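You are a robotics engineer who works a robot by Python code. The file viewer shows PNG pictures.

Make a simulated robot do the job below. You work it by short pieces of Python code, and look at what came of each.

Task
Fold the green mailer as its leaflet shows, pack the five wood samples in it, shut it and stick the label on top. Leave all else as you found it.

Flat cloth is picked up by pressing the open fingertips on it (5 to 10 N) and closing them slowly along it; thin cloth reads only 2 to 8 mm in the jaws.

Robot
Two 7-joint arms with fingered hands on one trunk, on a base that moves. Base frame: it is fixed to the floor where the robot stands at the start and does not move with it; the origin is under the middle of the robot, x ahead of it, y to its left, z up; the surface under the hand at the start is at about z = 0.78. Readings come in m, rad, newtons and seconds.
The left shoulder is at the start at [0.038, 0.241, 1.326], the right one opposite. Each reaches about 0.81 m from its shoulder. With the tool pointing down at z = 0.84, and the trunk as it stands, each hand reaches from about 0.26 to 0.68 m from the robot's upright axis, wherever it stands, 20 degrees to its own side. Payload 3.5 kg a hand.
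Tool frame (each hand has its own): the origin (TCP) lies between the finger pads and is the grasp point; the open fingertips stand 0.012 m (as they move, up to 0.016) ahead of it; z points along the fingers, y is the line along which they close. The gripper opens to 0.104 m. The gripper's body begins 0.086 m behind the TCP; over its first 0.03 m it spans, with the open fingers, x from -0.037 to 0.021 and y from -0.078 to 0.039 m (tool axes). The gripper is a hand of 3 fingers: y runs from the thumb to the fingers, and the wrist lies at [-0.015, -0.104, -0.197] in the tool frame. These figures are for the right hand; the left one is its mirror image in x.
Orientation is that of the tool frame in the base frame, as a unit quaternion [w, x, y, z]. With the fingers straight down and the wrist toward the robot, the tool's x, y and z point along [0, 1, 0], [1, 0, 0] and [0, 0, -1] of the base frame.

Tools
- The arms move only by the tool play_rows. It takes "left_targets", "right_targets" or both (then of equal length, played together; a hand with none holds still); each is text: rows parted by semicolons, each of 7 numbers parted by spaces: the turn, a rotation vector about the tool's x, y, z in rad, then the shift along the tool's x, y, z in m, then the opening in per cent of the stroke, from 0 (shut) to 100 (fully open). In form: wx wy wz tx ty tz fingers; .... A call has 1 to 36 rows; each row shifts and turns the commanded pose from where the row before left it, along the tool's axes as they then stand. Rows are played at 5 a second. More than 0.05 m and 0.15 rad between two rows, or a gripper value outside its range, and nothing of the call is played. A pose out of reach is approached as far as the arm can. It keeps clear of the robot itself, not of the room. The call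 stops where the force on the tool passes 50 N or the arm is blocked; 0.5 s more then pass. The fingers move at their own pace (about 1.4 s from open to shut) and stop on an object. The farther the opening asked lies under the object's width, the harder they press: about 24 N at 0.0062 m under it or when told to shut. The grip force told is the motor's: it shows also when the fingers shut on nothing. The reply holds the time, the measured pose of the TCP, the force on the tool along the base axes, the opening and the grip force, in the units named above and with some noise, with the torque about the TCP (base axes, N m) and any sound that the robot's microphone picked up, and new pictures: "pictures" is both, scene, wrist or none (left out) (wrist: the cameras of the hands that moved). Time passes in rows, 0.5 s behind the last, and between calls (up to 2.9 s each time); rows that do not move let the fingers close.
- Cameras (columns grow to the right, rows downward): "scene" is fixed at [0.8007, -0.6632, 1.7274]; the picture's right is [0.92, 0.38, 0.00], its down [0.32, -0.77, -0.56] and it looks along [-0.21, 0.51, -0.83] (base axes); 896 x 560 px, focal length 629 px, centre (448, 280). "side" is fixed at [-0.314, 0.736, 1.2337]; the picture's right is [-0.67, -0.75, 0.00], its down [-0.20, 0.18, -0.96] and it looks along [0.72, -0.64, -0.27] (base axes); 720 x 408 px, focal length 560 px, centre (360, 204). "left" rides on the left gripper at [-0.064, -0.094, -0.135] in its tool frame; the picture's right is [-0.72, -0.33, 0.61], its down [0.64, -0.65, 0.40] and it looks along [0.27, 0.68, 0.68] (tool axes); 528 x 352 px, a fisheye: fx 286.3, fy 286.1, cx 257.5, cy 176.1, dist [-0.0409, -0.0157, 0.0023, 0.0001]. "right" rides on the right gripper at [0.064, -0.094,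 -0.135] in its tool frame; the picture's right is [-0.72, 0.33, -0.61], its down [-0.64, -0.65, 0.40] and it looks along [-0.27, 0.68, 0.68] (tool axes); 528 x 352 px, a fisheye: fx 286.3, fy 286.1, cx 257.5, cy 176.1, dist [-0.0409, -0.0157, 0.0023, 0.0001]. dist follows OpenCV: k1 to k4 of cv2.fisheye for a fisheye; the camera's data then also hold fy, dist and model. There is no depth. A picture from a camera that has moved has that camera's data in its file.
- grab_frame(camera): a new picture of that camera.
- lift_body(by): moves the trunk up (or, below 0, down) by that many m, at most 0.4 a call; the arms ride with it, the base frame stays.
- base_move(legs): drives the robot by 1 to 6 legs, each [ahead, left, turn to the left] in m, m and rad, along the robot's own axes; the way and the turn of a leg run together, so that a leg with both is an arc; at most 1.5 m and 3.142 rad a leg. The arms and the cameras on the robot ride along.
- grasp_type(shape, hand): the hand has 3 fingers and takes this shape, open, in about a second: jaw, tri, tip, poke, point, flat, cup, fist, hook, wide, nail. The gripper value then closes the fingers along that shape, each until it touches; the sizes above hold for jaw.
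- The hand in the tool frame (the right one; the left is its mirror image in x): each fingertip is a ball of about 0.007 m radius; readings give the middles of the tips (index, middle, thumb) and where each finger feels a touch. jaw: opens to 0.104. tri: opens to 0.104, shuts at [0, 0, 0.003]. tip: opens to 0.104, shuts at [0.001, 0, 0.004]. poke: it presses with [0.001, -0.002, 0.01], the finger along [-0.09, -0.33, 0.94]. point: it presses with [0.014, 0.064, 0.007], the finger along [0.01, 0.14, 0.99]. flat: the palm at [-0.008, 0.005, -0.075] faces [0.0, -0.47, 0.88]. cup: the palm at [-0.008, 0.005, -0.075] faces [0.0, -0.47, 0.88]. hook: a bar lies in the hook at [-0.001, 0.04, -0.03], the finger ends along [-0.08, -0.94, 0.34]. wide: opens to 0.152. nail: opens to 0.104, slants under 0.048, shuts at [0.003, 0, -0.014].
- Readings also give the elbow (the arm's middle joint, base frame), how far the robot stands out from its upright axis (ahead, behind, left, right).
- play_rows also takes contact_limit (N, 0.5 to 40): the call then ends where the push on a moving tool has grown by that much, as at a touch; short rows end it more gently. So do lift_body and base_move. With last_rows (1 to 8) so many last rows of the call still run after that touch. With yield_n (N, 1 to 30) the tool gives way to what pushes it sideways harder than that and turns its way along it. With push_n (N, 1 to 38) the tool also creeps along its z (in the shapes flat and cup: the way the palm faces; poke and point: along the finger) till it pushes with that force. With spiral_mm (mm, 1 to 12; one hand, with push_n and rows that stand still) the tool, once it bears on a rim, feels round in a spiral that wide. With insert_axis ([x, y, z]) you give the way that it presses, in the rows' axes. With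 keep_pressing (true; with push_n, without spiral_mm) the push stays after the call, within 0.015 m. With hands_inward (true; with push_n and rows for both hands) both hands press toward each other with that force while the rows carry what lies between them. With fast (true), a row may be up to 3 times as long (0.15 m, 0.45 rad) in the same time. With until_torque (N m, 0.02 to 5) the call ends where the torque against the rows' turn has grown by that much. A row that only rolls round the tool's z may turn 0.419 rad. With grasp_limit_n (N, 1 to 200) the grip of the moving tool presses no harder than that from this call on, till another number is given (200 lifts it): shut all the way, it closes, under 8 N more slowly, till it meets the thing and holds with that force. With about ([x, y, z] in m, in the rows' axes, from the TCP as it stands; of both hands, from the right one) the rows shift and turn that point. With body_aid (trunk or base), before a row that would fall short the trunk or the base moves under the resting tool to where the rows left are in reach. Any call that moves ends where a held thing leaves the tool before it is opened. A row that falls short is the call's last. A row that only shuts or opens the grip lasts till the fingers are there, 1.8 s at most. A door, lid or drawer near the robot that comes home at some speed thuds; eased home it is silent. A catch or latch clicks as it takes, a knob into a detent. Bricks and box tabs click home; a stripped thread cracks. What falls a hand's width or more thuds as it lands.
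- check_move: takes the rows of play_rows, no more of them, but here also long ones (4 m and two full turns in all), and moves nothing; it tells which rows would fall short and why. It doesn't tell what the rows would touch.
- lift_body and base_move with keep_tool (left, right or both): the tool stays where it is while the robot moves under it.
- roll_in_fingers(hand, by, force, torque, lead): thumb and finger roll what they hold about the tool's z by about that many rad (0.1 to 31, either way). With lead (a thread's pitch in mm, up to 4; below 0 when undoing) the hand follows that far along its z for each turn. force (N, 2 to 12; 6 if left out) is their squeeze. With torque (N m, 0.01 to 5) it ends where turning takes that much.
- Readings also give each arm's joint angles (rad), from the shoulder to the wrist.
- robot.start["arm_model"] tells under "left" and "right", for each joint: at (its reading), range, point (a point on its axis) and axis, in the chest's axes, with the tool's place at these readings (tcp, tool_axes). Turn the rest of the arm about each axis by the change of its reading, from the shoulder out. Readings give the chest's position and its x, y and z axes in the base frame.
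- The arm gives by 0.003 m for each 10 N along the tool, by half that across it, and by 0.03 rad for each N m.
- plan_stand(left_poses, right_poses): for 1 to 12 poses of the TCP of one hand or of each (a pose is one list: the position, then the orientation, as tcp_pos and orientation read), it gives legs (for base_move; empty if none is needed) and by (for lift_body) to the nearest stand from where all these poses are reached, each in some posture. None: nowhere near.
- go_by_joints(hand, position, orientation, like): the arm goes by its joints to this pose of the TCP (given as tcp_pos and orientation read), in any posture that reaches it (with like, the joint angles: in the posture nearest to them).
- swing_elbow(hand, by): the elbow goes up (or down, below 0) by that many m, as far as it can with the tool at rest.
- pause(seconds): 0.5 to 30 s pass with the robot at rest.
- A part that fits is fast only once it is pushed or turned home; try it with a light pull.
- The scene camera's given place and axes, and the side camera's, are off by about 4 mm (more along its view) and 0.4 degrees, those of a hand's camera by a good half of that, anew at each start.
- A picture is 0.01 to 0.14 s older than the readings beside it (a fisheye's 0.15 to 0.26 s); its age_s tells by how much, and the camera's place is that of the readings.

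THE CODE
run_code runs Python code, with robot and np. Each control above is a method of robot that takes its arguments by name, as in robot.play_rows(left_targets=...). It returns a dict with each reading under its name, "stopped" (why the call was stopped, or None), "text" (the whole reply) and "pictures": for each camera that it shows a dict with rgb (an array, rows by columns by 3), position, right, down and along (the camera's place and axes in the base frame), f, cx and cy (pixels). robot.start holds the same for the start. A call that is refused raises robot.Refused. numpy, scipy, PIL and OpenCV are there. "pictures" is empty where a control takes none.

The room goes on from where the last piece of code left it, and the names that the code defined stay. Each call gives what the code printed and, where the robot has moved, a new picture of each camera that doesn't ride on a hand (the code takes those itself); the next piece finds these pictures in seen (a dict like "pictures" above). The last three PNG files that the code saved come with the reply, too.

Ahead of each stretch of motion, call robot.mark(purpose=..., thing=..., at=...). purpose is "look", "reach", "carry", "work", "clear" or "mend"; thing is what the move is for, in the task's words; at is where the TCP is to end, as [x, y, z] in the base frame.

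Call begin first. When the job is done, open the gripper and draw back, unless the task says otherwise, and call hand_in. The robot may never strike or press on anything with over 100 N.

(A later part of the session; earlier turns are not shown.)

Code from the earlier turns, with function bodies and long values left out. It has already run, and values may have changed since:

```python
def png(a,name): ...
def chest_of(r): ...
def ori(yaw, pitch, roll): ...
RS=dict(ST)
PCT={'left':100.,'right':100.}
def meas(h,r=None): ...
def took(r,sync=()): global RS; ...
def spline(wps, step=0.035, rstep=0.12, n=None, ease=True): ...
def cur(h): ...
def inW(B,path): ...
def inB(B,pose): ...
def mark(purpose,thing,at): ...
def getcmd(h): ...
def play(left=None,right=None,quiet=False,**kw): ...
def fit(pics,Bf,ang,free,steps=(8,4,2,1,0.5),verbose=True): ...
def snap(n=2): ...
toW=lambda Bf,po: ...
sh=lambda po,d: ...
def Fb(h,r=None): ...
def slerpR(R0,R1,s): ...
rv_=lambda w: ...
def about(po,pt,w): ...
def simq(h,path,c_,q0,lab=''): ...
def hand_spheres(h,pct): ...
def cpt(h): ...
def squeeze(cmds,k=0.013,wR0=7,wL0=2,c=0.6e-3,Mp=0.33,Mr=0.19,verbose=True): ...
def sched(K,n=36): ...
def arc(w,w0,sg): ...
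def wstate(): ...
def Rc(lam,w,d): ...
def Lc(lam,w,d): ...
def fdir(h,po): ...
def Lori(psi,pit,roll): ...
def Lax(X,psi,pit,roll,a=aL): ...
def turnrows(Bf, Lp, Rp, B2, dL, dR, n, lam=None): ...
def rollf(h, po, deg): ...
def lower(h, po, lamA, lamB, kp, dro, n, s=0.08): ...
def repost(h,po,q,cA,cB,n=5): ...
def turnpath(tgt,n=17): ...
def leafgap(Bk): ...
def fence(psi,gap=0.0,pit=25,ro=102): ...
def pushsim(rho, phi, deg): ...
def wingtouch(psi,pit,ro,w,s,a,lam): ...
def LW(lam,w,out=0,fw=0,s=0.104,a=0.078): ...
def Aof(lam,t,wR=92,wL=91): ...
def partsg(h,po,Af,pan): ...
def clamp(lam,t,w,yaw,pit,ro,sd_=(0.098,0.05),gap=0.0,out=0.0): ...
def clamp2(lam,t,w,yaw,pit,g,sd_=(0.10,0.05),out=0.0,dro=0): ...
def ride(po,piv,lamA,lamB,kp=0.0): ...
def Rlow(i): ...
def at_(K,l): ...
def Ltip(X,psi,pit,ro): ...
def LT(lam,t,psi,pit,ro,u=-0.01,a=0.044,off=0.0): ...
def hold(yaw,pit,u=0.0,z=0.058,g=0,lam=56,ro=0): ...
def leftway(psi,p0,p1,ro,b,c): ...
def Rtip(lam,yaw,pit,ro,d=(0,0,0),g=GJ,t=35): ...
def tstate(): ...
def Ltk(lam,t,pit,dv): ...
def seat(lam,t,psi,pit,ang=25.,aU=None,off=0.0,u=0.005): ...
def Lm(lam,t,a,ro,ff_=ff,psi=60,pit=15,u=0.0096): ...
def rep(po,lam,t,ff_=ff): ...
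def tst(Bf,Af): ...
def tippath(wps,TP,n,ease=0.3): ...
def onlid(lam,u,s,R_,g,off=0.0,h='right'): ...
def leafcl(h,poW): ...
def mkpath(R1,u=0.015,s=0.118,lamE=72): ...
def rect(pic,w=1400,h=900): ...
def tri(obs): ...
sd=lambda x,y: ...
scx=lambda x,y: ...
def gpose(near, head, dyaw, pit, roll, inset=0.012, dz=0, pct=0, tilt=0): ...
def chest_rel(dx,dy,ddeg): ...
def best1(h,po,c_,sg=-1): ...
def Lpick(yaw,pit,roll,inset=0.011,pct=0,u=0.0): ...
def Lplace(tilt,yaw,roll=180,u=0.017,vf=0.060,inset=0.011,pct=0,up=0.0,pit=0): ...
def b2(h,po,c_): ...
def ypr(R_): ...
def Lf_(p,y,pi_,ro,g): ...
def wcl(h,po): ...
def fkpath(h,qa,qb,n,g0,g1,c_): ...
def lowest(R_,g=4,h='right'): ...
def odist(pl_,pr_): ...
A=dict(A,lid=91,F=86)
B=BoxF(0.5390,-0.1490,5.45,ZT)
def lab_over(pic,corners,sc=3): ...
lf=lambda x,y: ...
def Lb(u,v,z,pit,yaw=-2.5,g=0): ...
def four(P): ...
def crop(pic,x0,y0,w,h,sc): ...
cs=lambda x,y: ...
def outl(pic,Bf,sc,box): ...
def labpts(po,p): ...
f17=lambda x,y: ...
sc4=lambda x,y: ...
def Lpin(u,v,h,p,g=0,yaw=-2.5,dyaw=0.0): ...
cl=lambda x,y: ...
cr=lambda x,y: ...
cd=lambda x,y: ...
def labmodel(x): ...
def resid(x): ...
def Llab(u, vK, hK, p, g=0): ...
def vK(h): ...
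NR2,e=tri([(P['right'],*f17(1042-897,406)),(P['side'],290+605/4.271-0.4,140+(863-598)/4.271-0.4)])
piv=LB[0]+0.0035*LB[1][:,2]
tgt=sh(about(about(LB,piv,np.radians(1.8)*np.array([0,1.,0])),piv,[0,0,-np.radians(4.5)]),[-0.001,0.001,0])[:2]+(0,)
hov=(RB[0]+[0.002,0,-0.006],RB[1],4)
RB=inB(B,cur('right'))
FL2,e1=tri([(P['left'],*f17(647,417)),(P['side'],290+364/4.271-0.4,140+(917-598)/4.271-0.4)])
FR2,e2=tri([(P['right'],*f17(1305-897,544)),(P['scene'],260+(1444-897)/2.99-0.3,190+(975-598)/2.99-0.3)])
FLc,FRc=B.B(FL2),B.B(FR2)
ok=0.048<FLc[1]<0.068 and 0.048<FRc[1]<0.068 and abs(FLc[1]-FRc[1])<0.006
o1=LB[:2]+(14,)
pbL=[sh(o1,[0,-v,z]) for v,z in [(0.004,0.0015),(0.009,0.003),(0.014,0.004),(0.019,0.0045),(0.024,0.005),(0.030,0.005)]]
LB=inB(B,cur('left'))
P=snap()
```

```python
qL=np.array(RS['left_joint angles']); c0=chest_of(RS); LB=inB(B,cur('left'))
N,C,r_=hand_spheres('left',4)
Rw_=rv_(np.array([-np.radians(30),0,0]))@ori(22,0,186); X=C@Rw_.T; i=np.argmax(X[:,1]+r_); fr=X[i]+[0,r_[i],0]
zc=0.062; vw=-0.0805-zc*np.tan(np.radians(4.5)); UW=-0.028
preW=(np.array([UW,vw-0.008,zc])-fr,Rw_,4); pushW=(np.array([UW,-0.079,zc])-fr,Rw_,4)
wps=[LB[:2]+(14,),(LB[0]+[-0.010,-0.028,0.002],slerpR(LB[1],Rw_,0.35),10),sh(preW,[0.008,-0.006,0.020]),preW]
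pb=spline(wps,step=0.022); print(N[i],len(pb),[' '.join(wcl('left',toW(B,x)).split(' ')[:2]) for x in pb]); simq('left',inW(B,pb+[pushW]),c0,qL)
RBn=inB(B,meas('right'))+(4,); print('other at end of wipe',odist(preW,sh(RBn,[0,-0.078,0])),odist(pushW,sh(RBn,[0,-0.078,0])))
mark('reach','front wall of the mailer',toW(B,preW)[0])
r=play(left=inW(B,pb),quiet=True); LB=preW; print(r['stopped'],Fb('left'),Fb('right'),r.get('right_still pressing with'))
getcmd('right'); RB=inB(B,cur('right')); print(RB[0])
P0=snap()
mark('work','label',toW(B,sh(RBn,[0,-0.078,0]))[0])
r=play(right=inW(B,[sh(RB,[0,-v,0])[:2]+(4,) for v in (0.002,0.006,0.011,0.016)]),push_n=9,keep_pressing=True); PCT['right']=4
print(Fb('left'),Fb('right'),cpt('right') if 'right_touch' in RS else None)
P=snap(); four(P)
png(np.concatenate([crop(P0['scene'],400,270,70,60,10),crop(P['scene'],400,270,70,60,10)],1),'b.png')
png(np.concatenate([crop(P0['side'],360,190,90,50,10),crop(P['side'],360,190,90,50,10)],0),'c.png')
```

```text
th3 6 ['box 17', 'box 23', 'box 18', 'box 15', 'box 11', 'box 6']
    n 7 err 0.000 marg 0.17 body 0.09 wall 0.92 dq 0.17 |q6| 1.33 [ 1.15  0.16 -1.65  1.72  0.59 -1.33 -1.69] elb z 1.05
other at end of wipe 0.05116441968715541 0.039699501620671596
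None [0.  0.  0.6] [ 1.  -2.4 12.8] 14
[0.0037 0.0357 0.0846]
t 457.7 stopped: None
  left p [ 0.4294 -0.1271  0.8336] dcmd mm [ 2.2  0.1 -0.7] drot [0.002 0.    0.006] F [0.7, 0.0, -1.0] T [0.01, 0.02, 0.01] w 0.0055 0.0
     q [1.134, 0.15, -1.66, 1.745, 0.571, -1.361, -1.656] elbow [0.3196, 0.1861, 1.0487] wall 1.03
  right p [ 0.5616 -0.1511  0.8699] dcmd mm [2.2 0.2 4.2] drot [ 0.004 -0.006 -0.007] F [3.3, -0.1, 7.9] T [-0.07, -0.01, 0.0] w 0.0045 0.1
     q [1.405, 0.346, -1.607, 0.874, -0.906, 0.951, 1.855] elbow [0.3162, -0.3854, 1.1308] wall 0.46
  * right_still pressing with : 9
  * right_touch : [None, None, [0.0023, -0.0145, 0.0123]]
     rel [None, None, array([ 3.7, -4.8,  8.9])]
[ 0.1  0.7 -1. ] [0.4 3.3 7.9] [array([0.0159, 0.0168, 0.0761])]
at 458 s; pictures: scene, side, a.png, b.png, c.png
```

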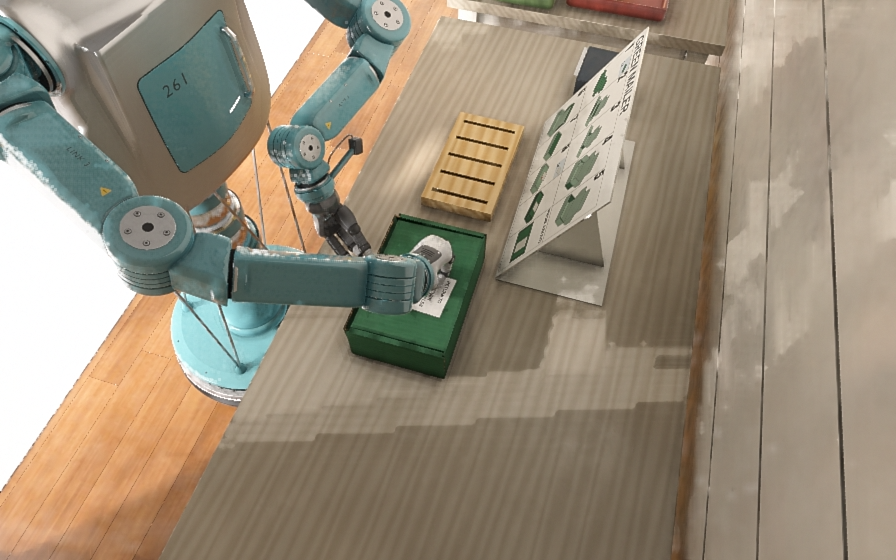

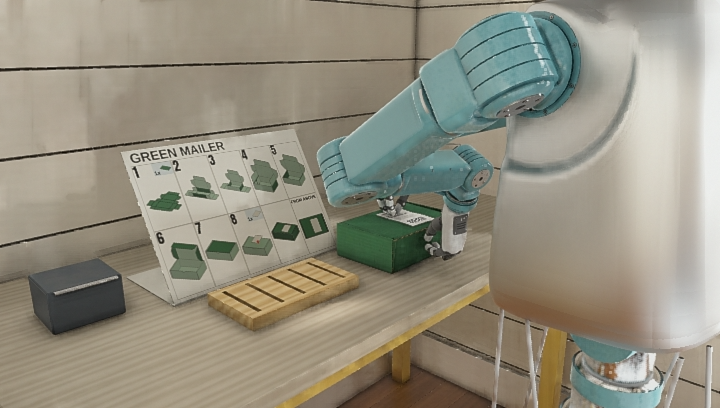

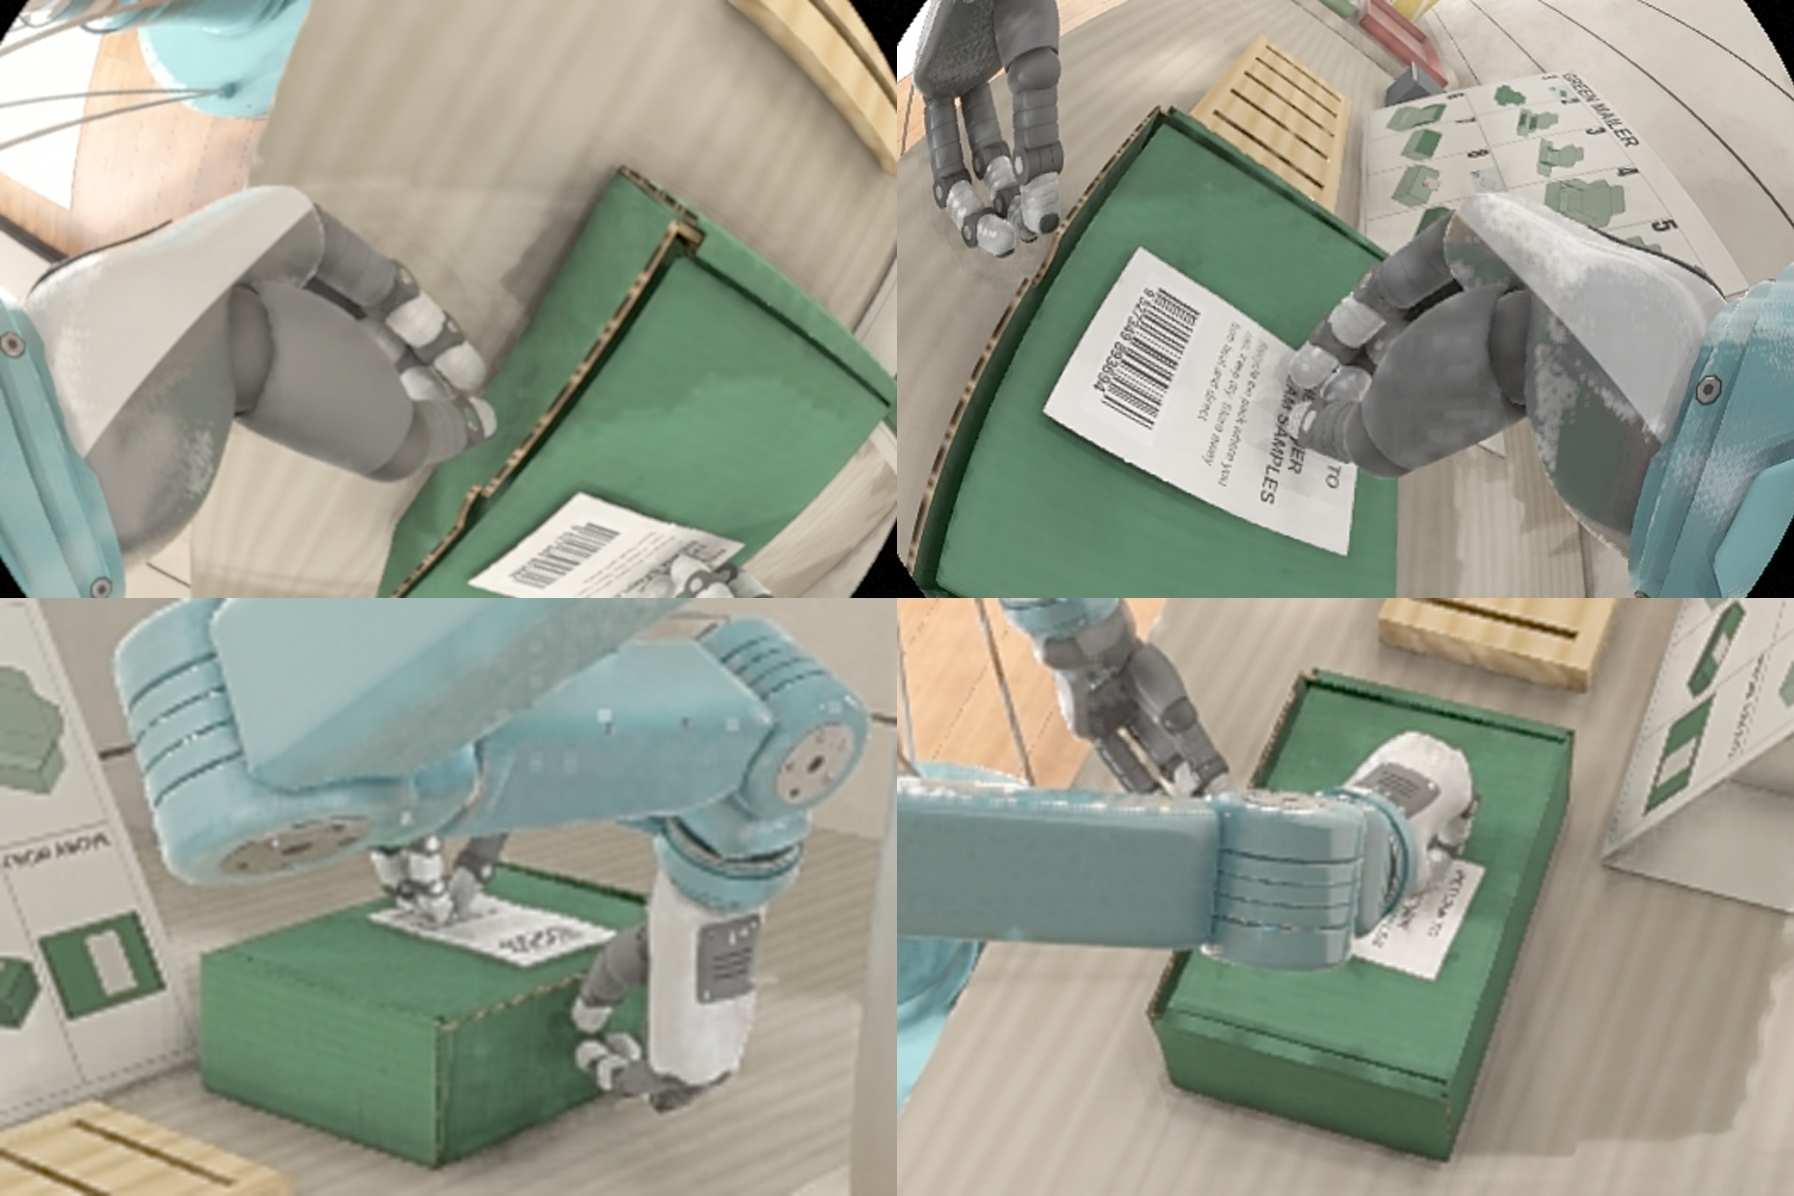

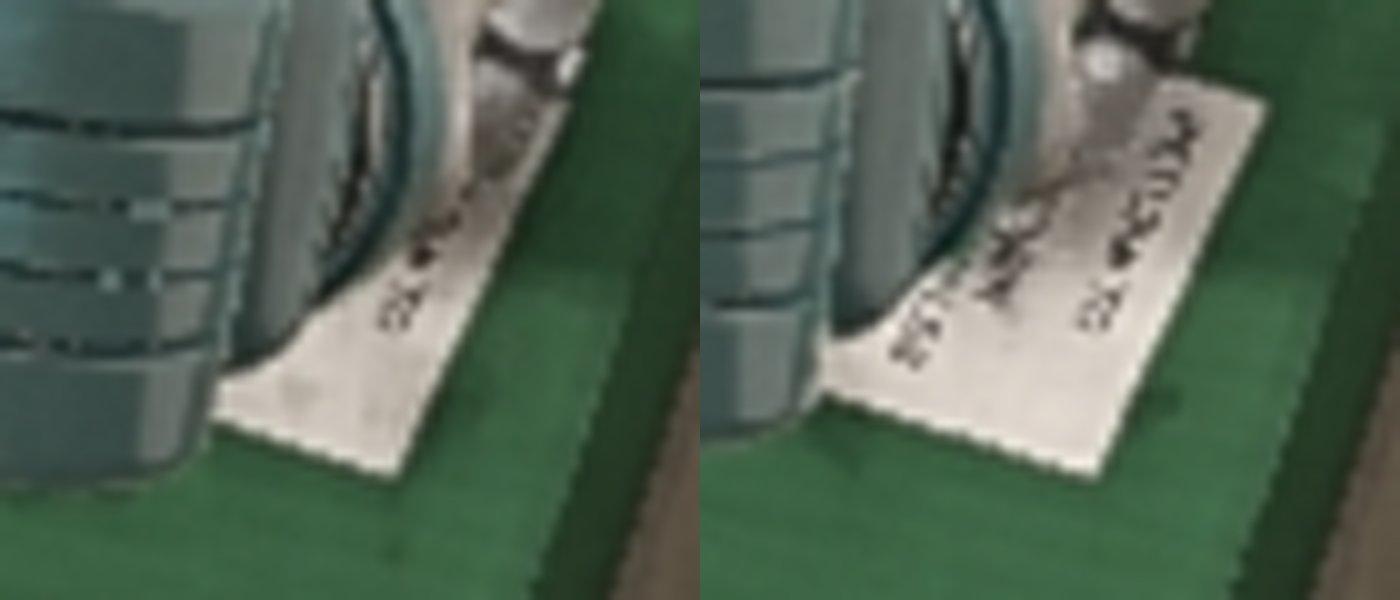

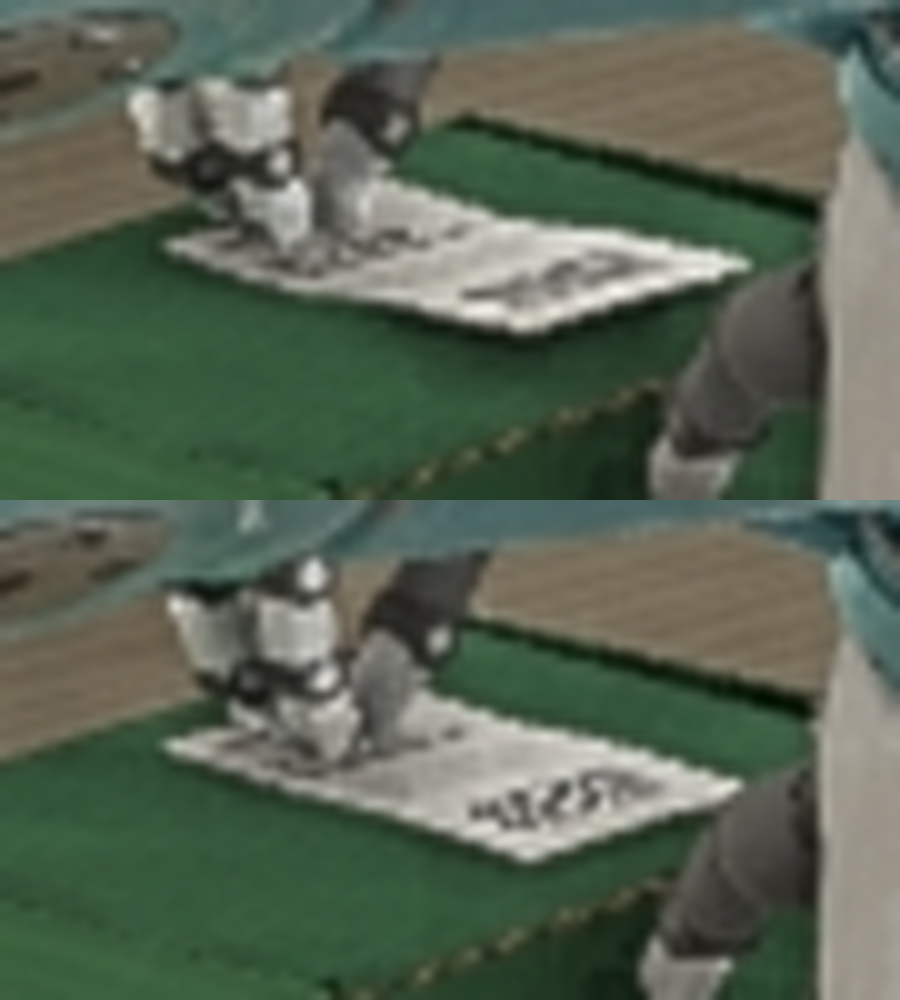

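```python
RB=inB(B,cur('right')); print(RB[0])
vs=np.linspace(0,0.063,14)[1:]
pb=[sh(RB,[0.001*v/0.063,-v,-0.0012*v/0.063])[:2]+(4,) for v in vs]; pb+=[pb[-1]]*2
simq('right',inW(B,pb),c0,RS['right_joint angles'])
mark('work','label',toW(B,pb[-1])[0])
r=play(right=inW(B,pb),push_n=10,keep_pressing=True); PCT['right']=4
print(Fb('left'),Fb('right'),cpt('right') if 'right_touch' in RS else None)
P=snap(); four(P)
B2,A2=fit([P['scene'],P['side']],B,dict(A,lid=91,F=86),['x','y','yaw','F'],steps=(2,1,0.5))
png(crop(P['side'],325,180,150,100,8),'c.png')
```

```text
[0.0042 0.0201 0.086 ]
    n 15 err 0.000 marg 0.76 body 0.20 wall 0.40 dq 0.05 |q6| 0.76 [ 1.42  0.57 -1.7   1.33 -1.    0.76  2.04] elb z 1.14
t 461.1 stopped: None
  left p [ 0.4291 -0.127   0.8337] dcmd mm [ 1.9  0.2 -0.6] drot [0.002 0.    0.006] F [0.6, 0.6, 0.7] T [0.02, -0.02, -0.01] w 0.0055 0.0
     q [1.133, 0.15, -1.66, 1.747, 0.571, -1.361, -1.656] elbow [0.3196, 0.1861, 1.0487] wall 1.03
  right p [ 0.5003 -0.1572  0.8684] dcmd mm [3.9 0.7 6.2] drot [ 0.004 -0.008 -0.006] F [3.1, 0.7, 9.2] T [-0.1, 0.02, 0.05] w 0.004 0.0
     q [1.422, 0.571, -1.693, 1.332, -1.0, 0.757, 2.049] elbow [0.289, -0.4465, 1.1364] wall 0.40
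  * left_mean force : [0.45, -0.13, -0.12]
  * right_mean force : [3.44, 0.49, 10.04]
  * right_still pressing with : 10
  * right_touch : [None, None, [0.0028, -0.013, 0.0117]]
     rel [None, None, array([ 3. , -3. ,  8.6])]
[ 0.2  0.4 -0.1] [-0.2  3.5 10. ] [array([ 0.0147, -0.0449,  0.0754])]
fit [ 0.5385 -0.149 ] 5.85 shift mm 0.0 -0.5 {'B': 90.0, 'wR': 90, 'F': 86.5, 'eFR': 92, 'eBR': 91, 'oR': 90, 'iR': 180, 'lid': 91, 'tuck': 86, 'wL': 90, 'eBL': 90, 'eFL': 90, 'oL': 90, 'iL': 180} cost 1043
at 461 s; pictures: scene, side, a.png, c.png
```

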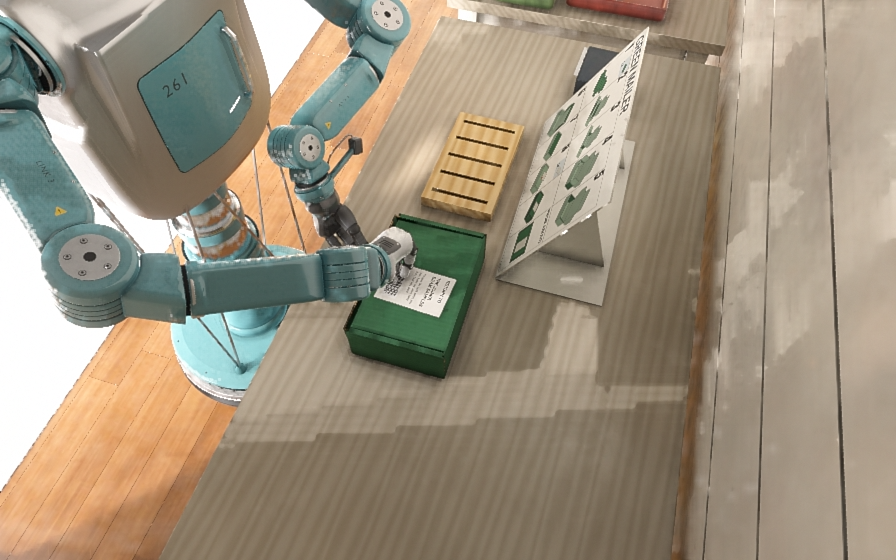

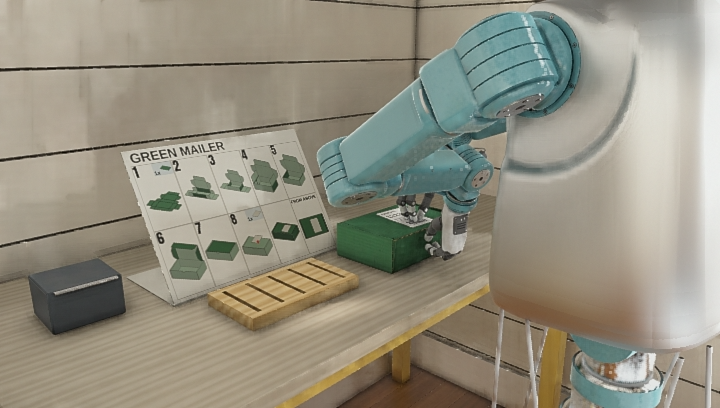

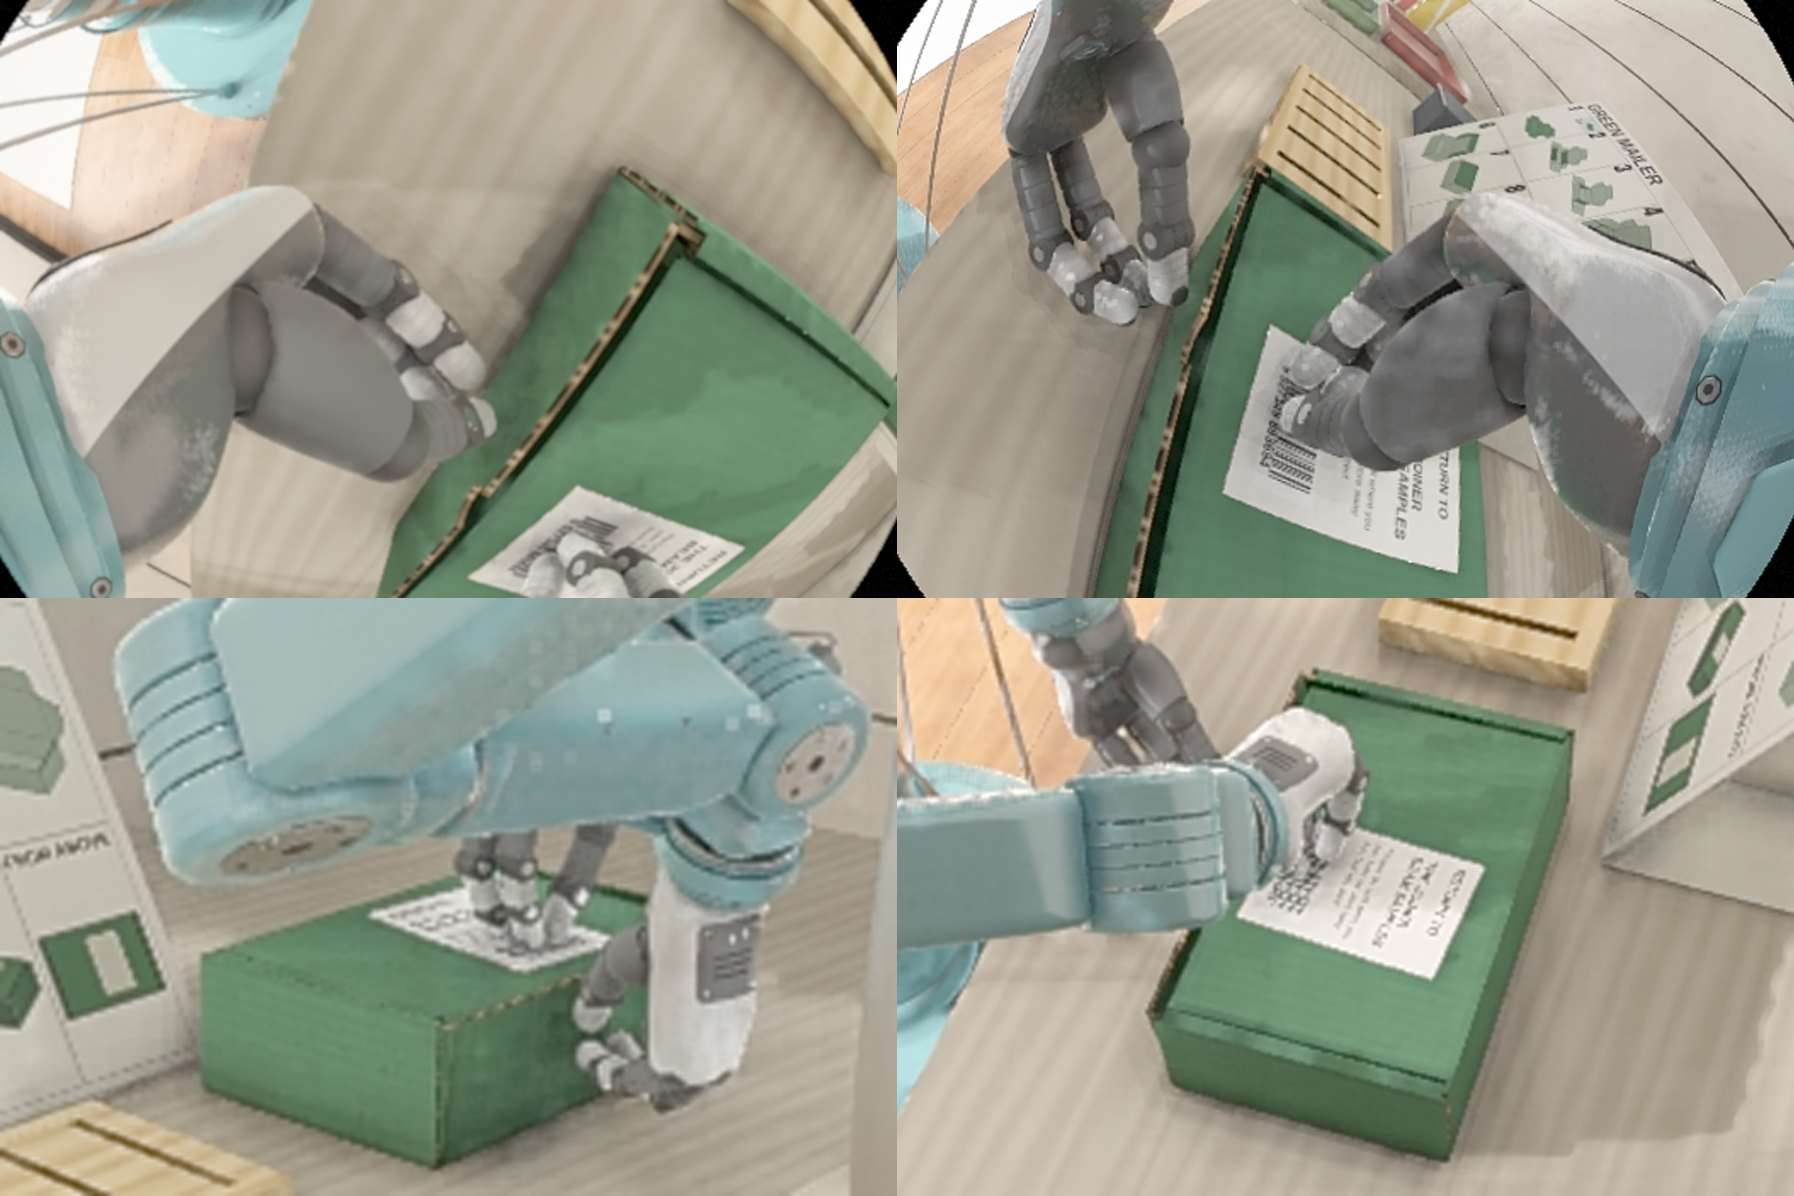

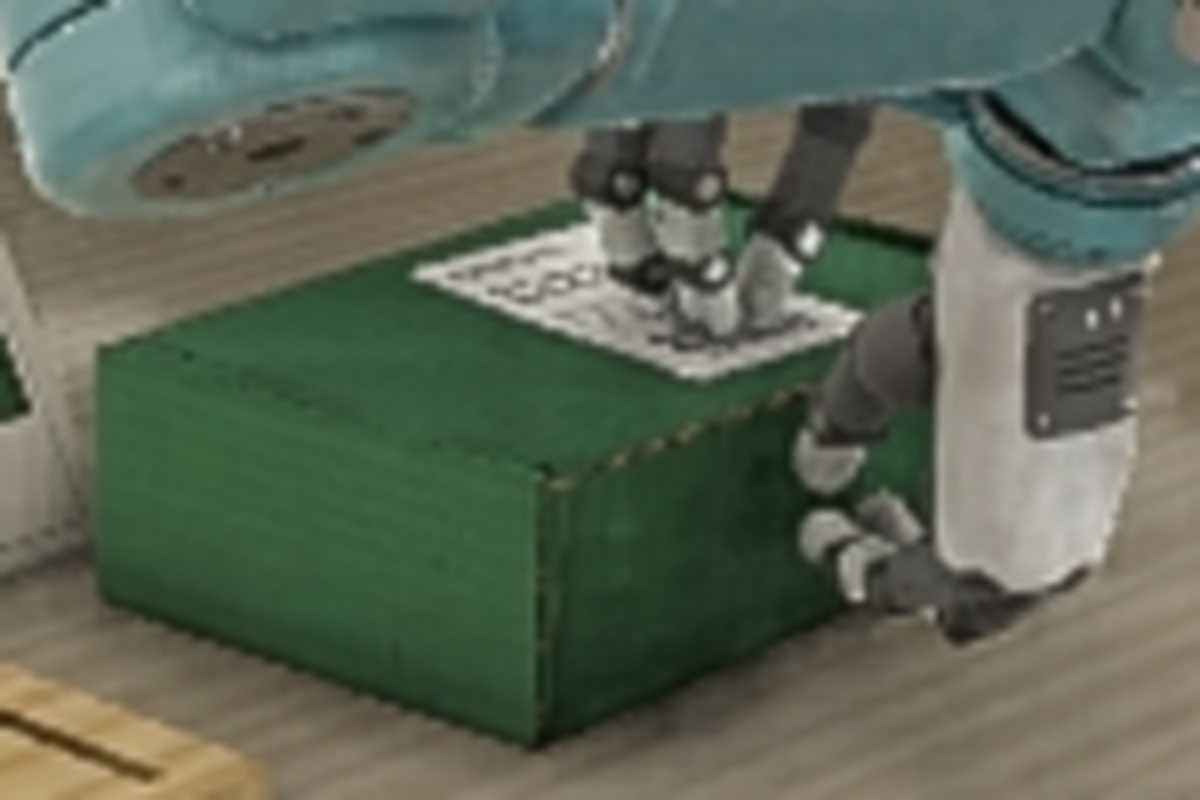

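```python
Pb=P; LB=inB(B,cur('left'))
pb=[sh(LB,[0,v,0])[:2]+(4,) for v in (0.003,0.006,0.009,0.0115,0.0135,0.015)]; pb+=[pb[-1]]*3
mark('work','front wall of the mailer',toW(B,pb[-1])[0])
r=play(left=inW(B,pb),contact_limit=6.5); PCT['left']=4
print(Fb('left'),Fb('right'),cpt('left') if 'left_touch' in RS else None,inB(B,cur('left'))[0]-LB[0])
P=snap(); four(P)
png(np.concatenate([crop(Pb['scene'],335,295,60,70,10),crop(P['scene'],335,295,60,70,10)],1),'b.png')
png(np.concatenate([crop(Pb['left'],340,85,110,110,6),crop(P['left'],340,75,110,110,6)],1),'c.png')
```

```text
t 463.4 stopped: None
  left p [ 0.4413 -0.1266  0.8331] dcmd mm [-0.8 -0.8 -1.2] drot [0.003 0.005 0.002] F [-4.1, -0.9, -2.5] T [-0.02, 0.01, -0.01] w 0.0047 0.0
     q [1.145, 0.155, -1.649, 1.714, 0.595, -1.332, -1.689] elbow [0.3196, 0.1919, 1.0549] wall 1.03
  right p [ 0.499  -0.1569  0.8681] dcmd mm [2.6 1.  5.9] drot [ 0.004 -0.006 -0.006] F [2.1, -0.4, 10.5] T [-0.11, 0.05, 0.01] w 0.0046 0.0
     q [1.421, 0.571, -1.695, 1.332, -1.0, 0.756, 2.049] elbow [0.289, -0.4465, 1.1364] wall 0.40
  * left_mean force : [-5.47, -0.87, -0.81]
  * left_touch : [None, None, [-0.0036, -0.0121, 0.0115]]
     rel [None, None, array([-3.9, -3.6,  8.5])]
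  * right_mean force : [1.67, 0.54, 9.49]
  * right_still pressing with : 10
  * right_touch : [None, None, [0.003, -0.0129, 0.0119]]
     rel [None, None, array([ 3.2, -2.9,  8.8])]
[ 0.3 -5.5 -0.8] [-0.4  1.7  9.5] [array([-0.0294, -0.0789,  0.0583])] [0.    0.015 0.   ]
at 463 s; pictures: scene, side, a.png, b.png, c.png
```

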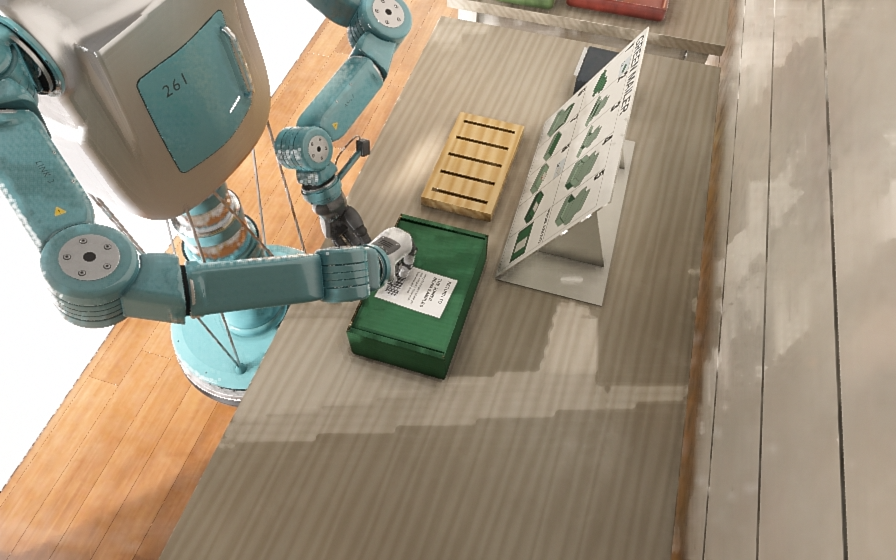

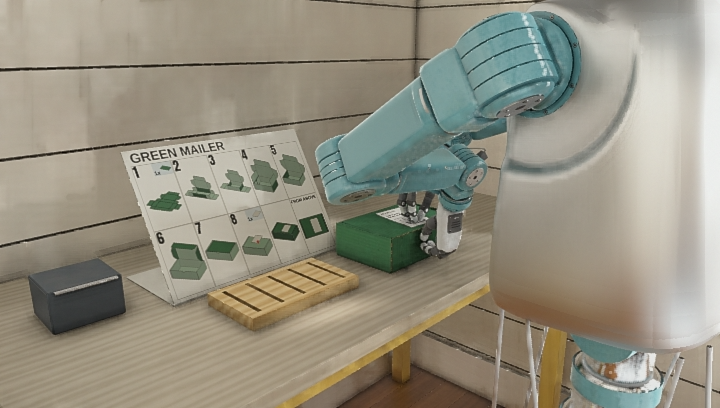

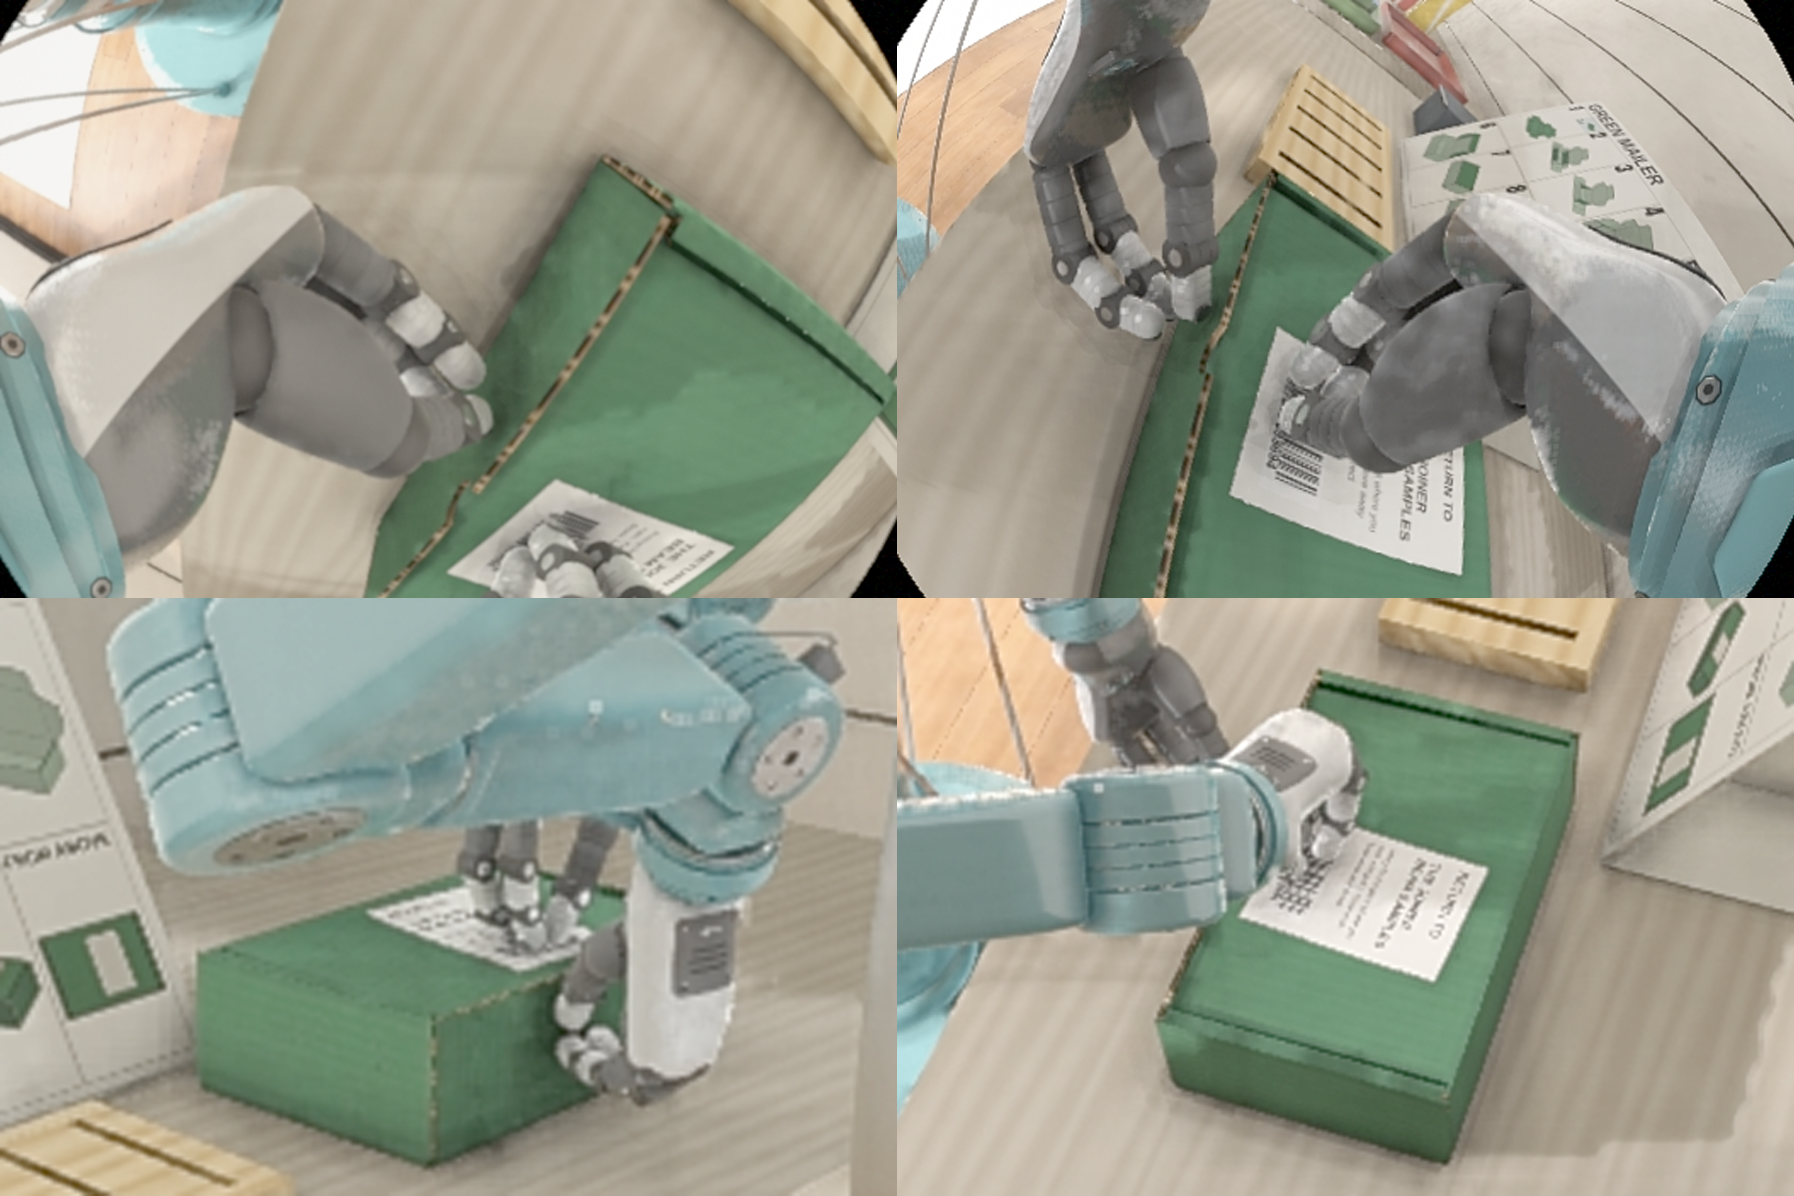

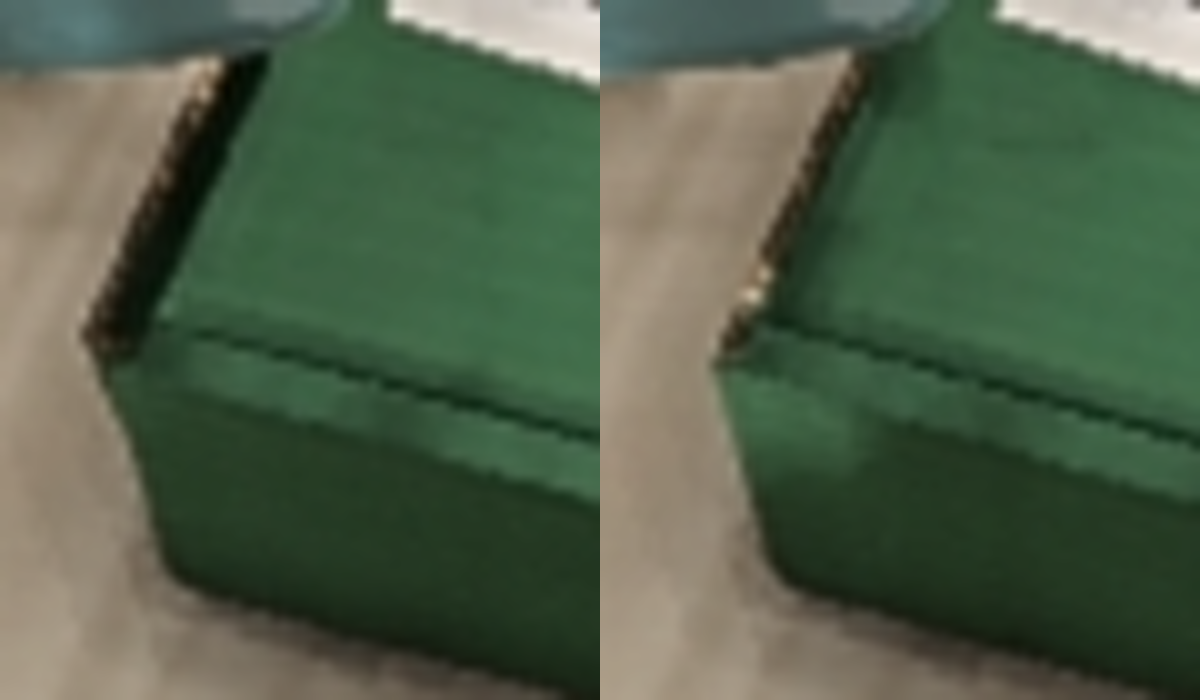

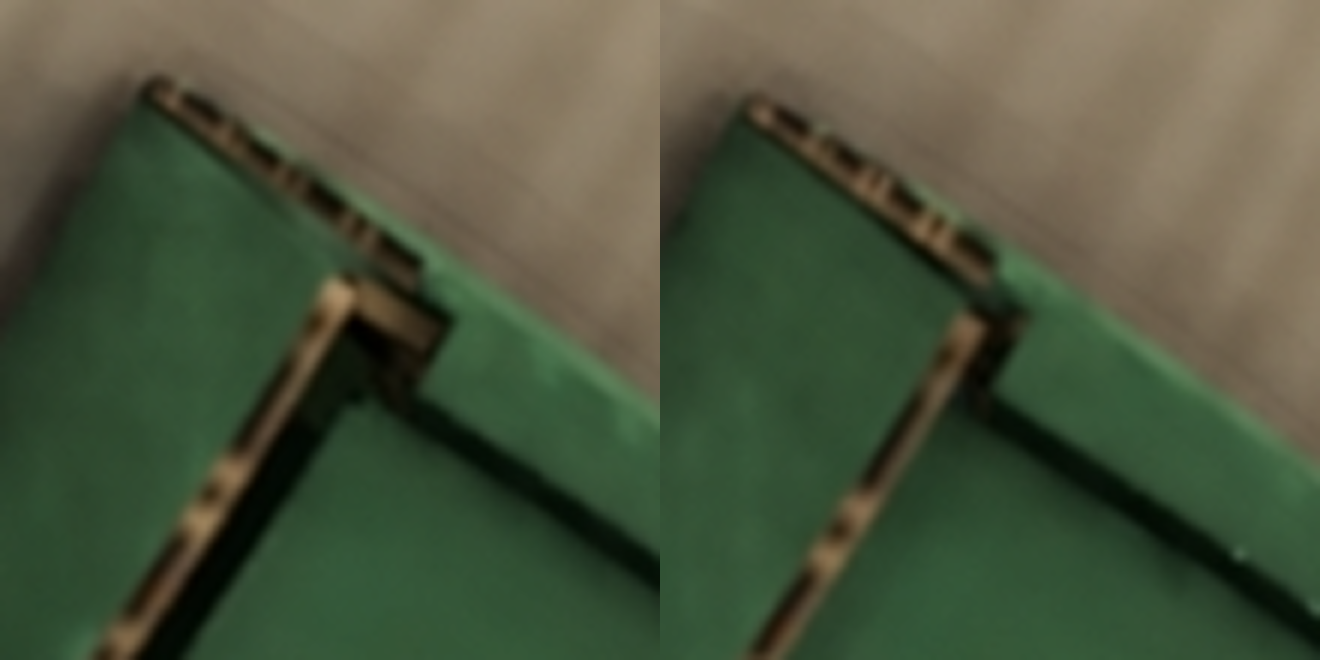

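```python
r=took(robot.pause(seconds=3)); print(Fb('left'),Fb('right'))
LB=inB(B,cur('left')); qL=np.array(RS['left_joint angles']); c0=chest_of(RS)
Re=rv_(np.array([-np.radians(25),0,0]))@ori(22,0,172)
wps=[LB[:2]+(4,),sh(LB,[-0.001,-0.016,0.002])[:2]+(6,),(LB[0]+[-0.035,-0.028,0.05],slerpR(LB[1],Re,0.4),35),(np.array([-0.19,-0.10,0.19]),Re,100)]
pb=[sh(LB,[0,-0.003,0])[:2]+(4,),sh(LB,[0,-0.008,0])[:2]+(4,)]; pb+=spline([pb[-1]]+wps[1:],step=0.035)
print(len(pb),[' '.join(wcl('left',toW(B,x)).split(' ')[:2]) for x in pb]); simq('left',inW(B,pb),c0,qL); print(min(odist(x,inB(B,cur('right'))) for x in pb))
mark('clear','mailer',toW(B,pb[-1])[0])
r=play(left=inW(B,pb)); print(Fb('right'))
P=snap(); four(P)
png(np.concatenate([crop(Pb['scene'],335,295,60,70,10),crop(P['scene'],335,295,60,70,10)],1),'b.png')
```

```text
[-0.2 -5.2 -1.8] [ 0.4  2.2 10.4]
11 ['box -4', 'box -1', 'box 9', 'box 16', 'box 33', 'box 37', 'box 43', 'box 49', 'box 60', 'box 68', 'box 78']
    n 11 err 0.000 marg 0.09 body 0.06 wall 1.03 dq 0.11 |q6| 1.34 [ 1.25  0.8  -1.41  2.42  0.78 -1.36 -1.61] elb z 1.12
0.036855078766775635
t 469.2 stopped: None
  left p [0.4215 0.0301 0.9698] dcmd mm [ 0.1 -0.5  0.1] drot [-0.001 -0.011 -0.   ] F [0.2, -0.1, 0.2] T [0.01, 0.0, 0.04] w 0.0946 0.1
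     q [1.251, 0.808, -1.419, 2.426, 0.766, -1.349, -1.613] elbow [0.285, 0.3706, 1.1203] wall 1.22
  right p [ 0.499  -0.1568  0.8681] dcmd mm [2.6 1.1 5.9] drot [ 0.002 -0.002 -0.006] F [0.8, 1.3, 9.5] T [-0.12, 0.06, 0.02] w 0.0051 0.0
     q [1.422, 0.571, -1.695, 1.332, -1.0, 0.757, 2.051] elbow [0.289, -0.4465, 1.1364] wall 0.40
  * right_still pressing with : 10
  * right_touch : [None, None, [0.0047, -0.0127, 0.0114]]
     rel [None, None, array([ 4.9, -2.7,  8.3])]
[-1.2  0.9  9.5]
at 469 s; pictures: scene, side, a.png, b.png
```

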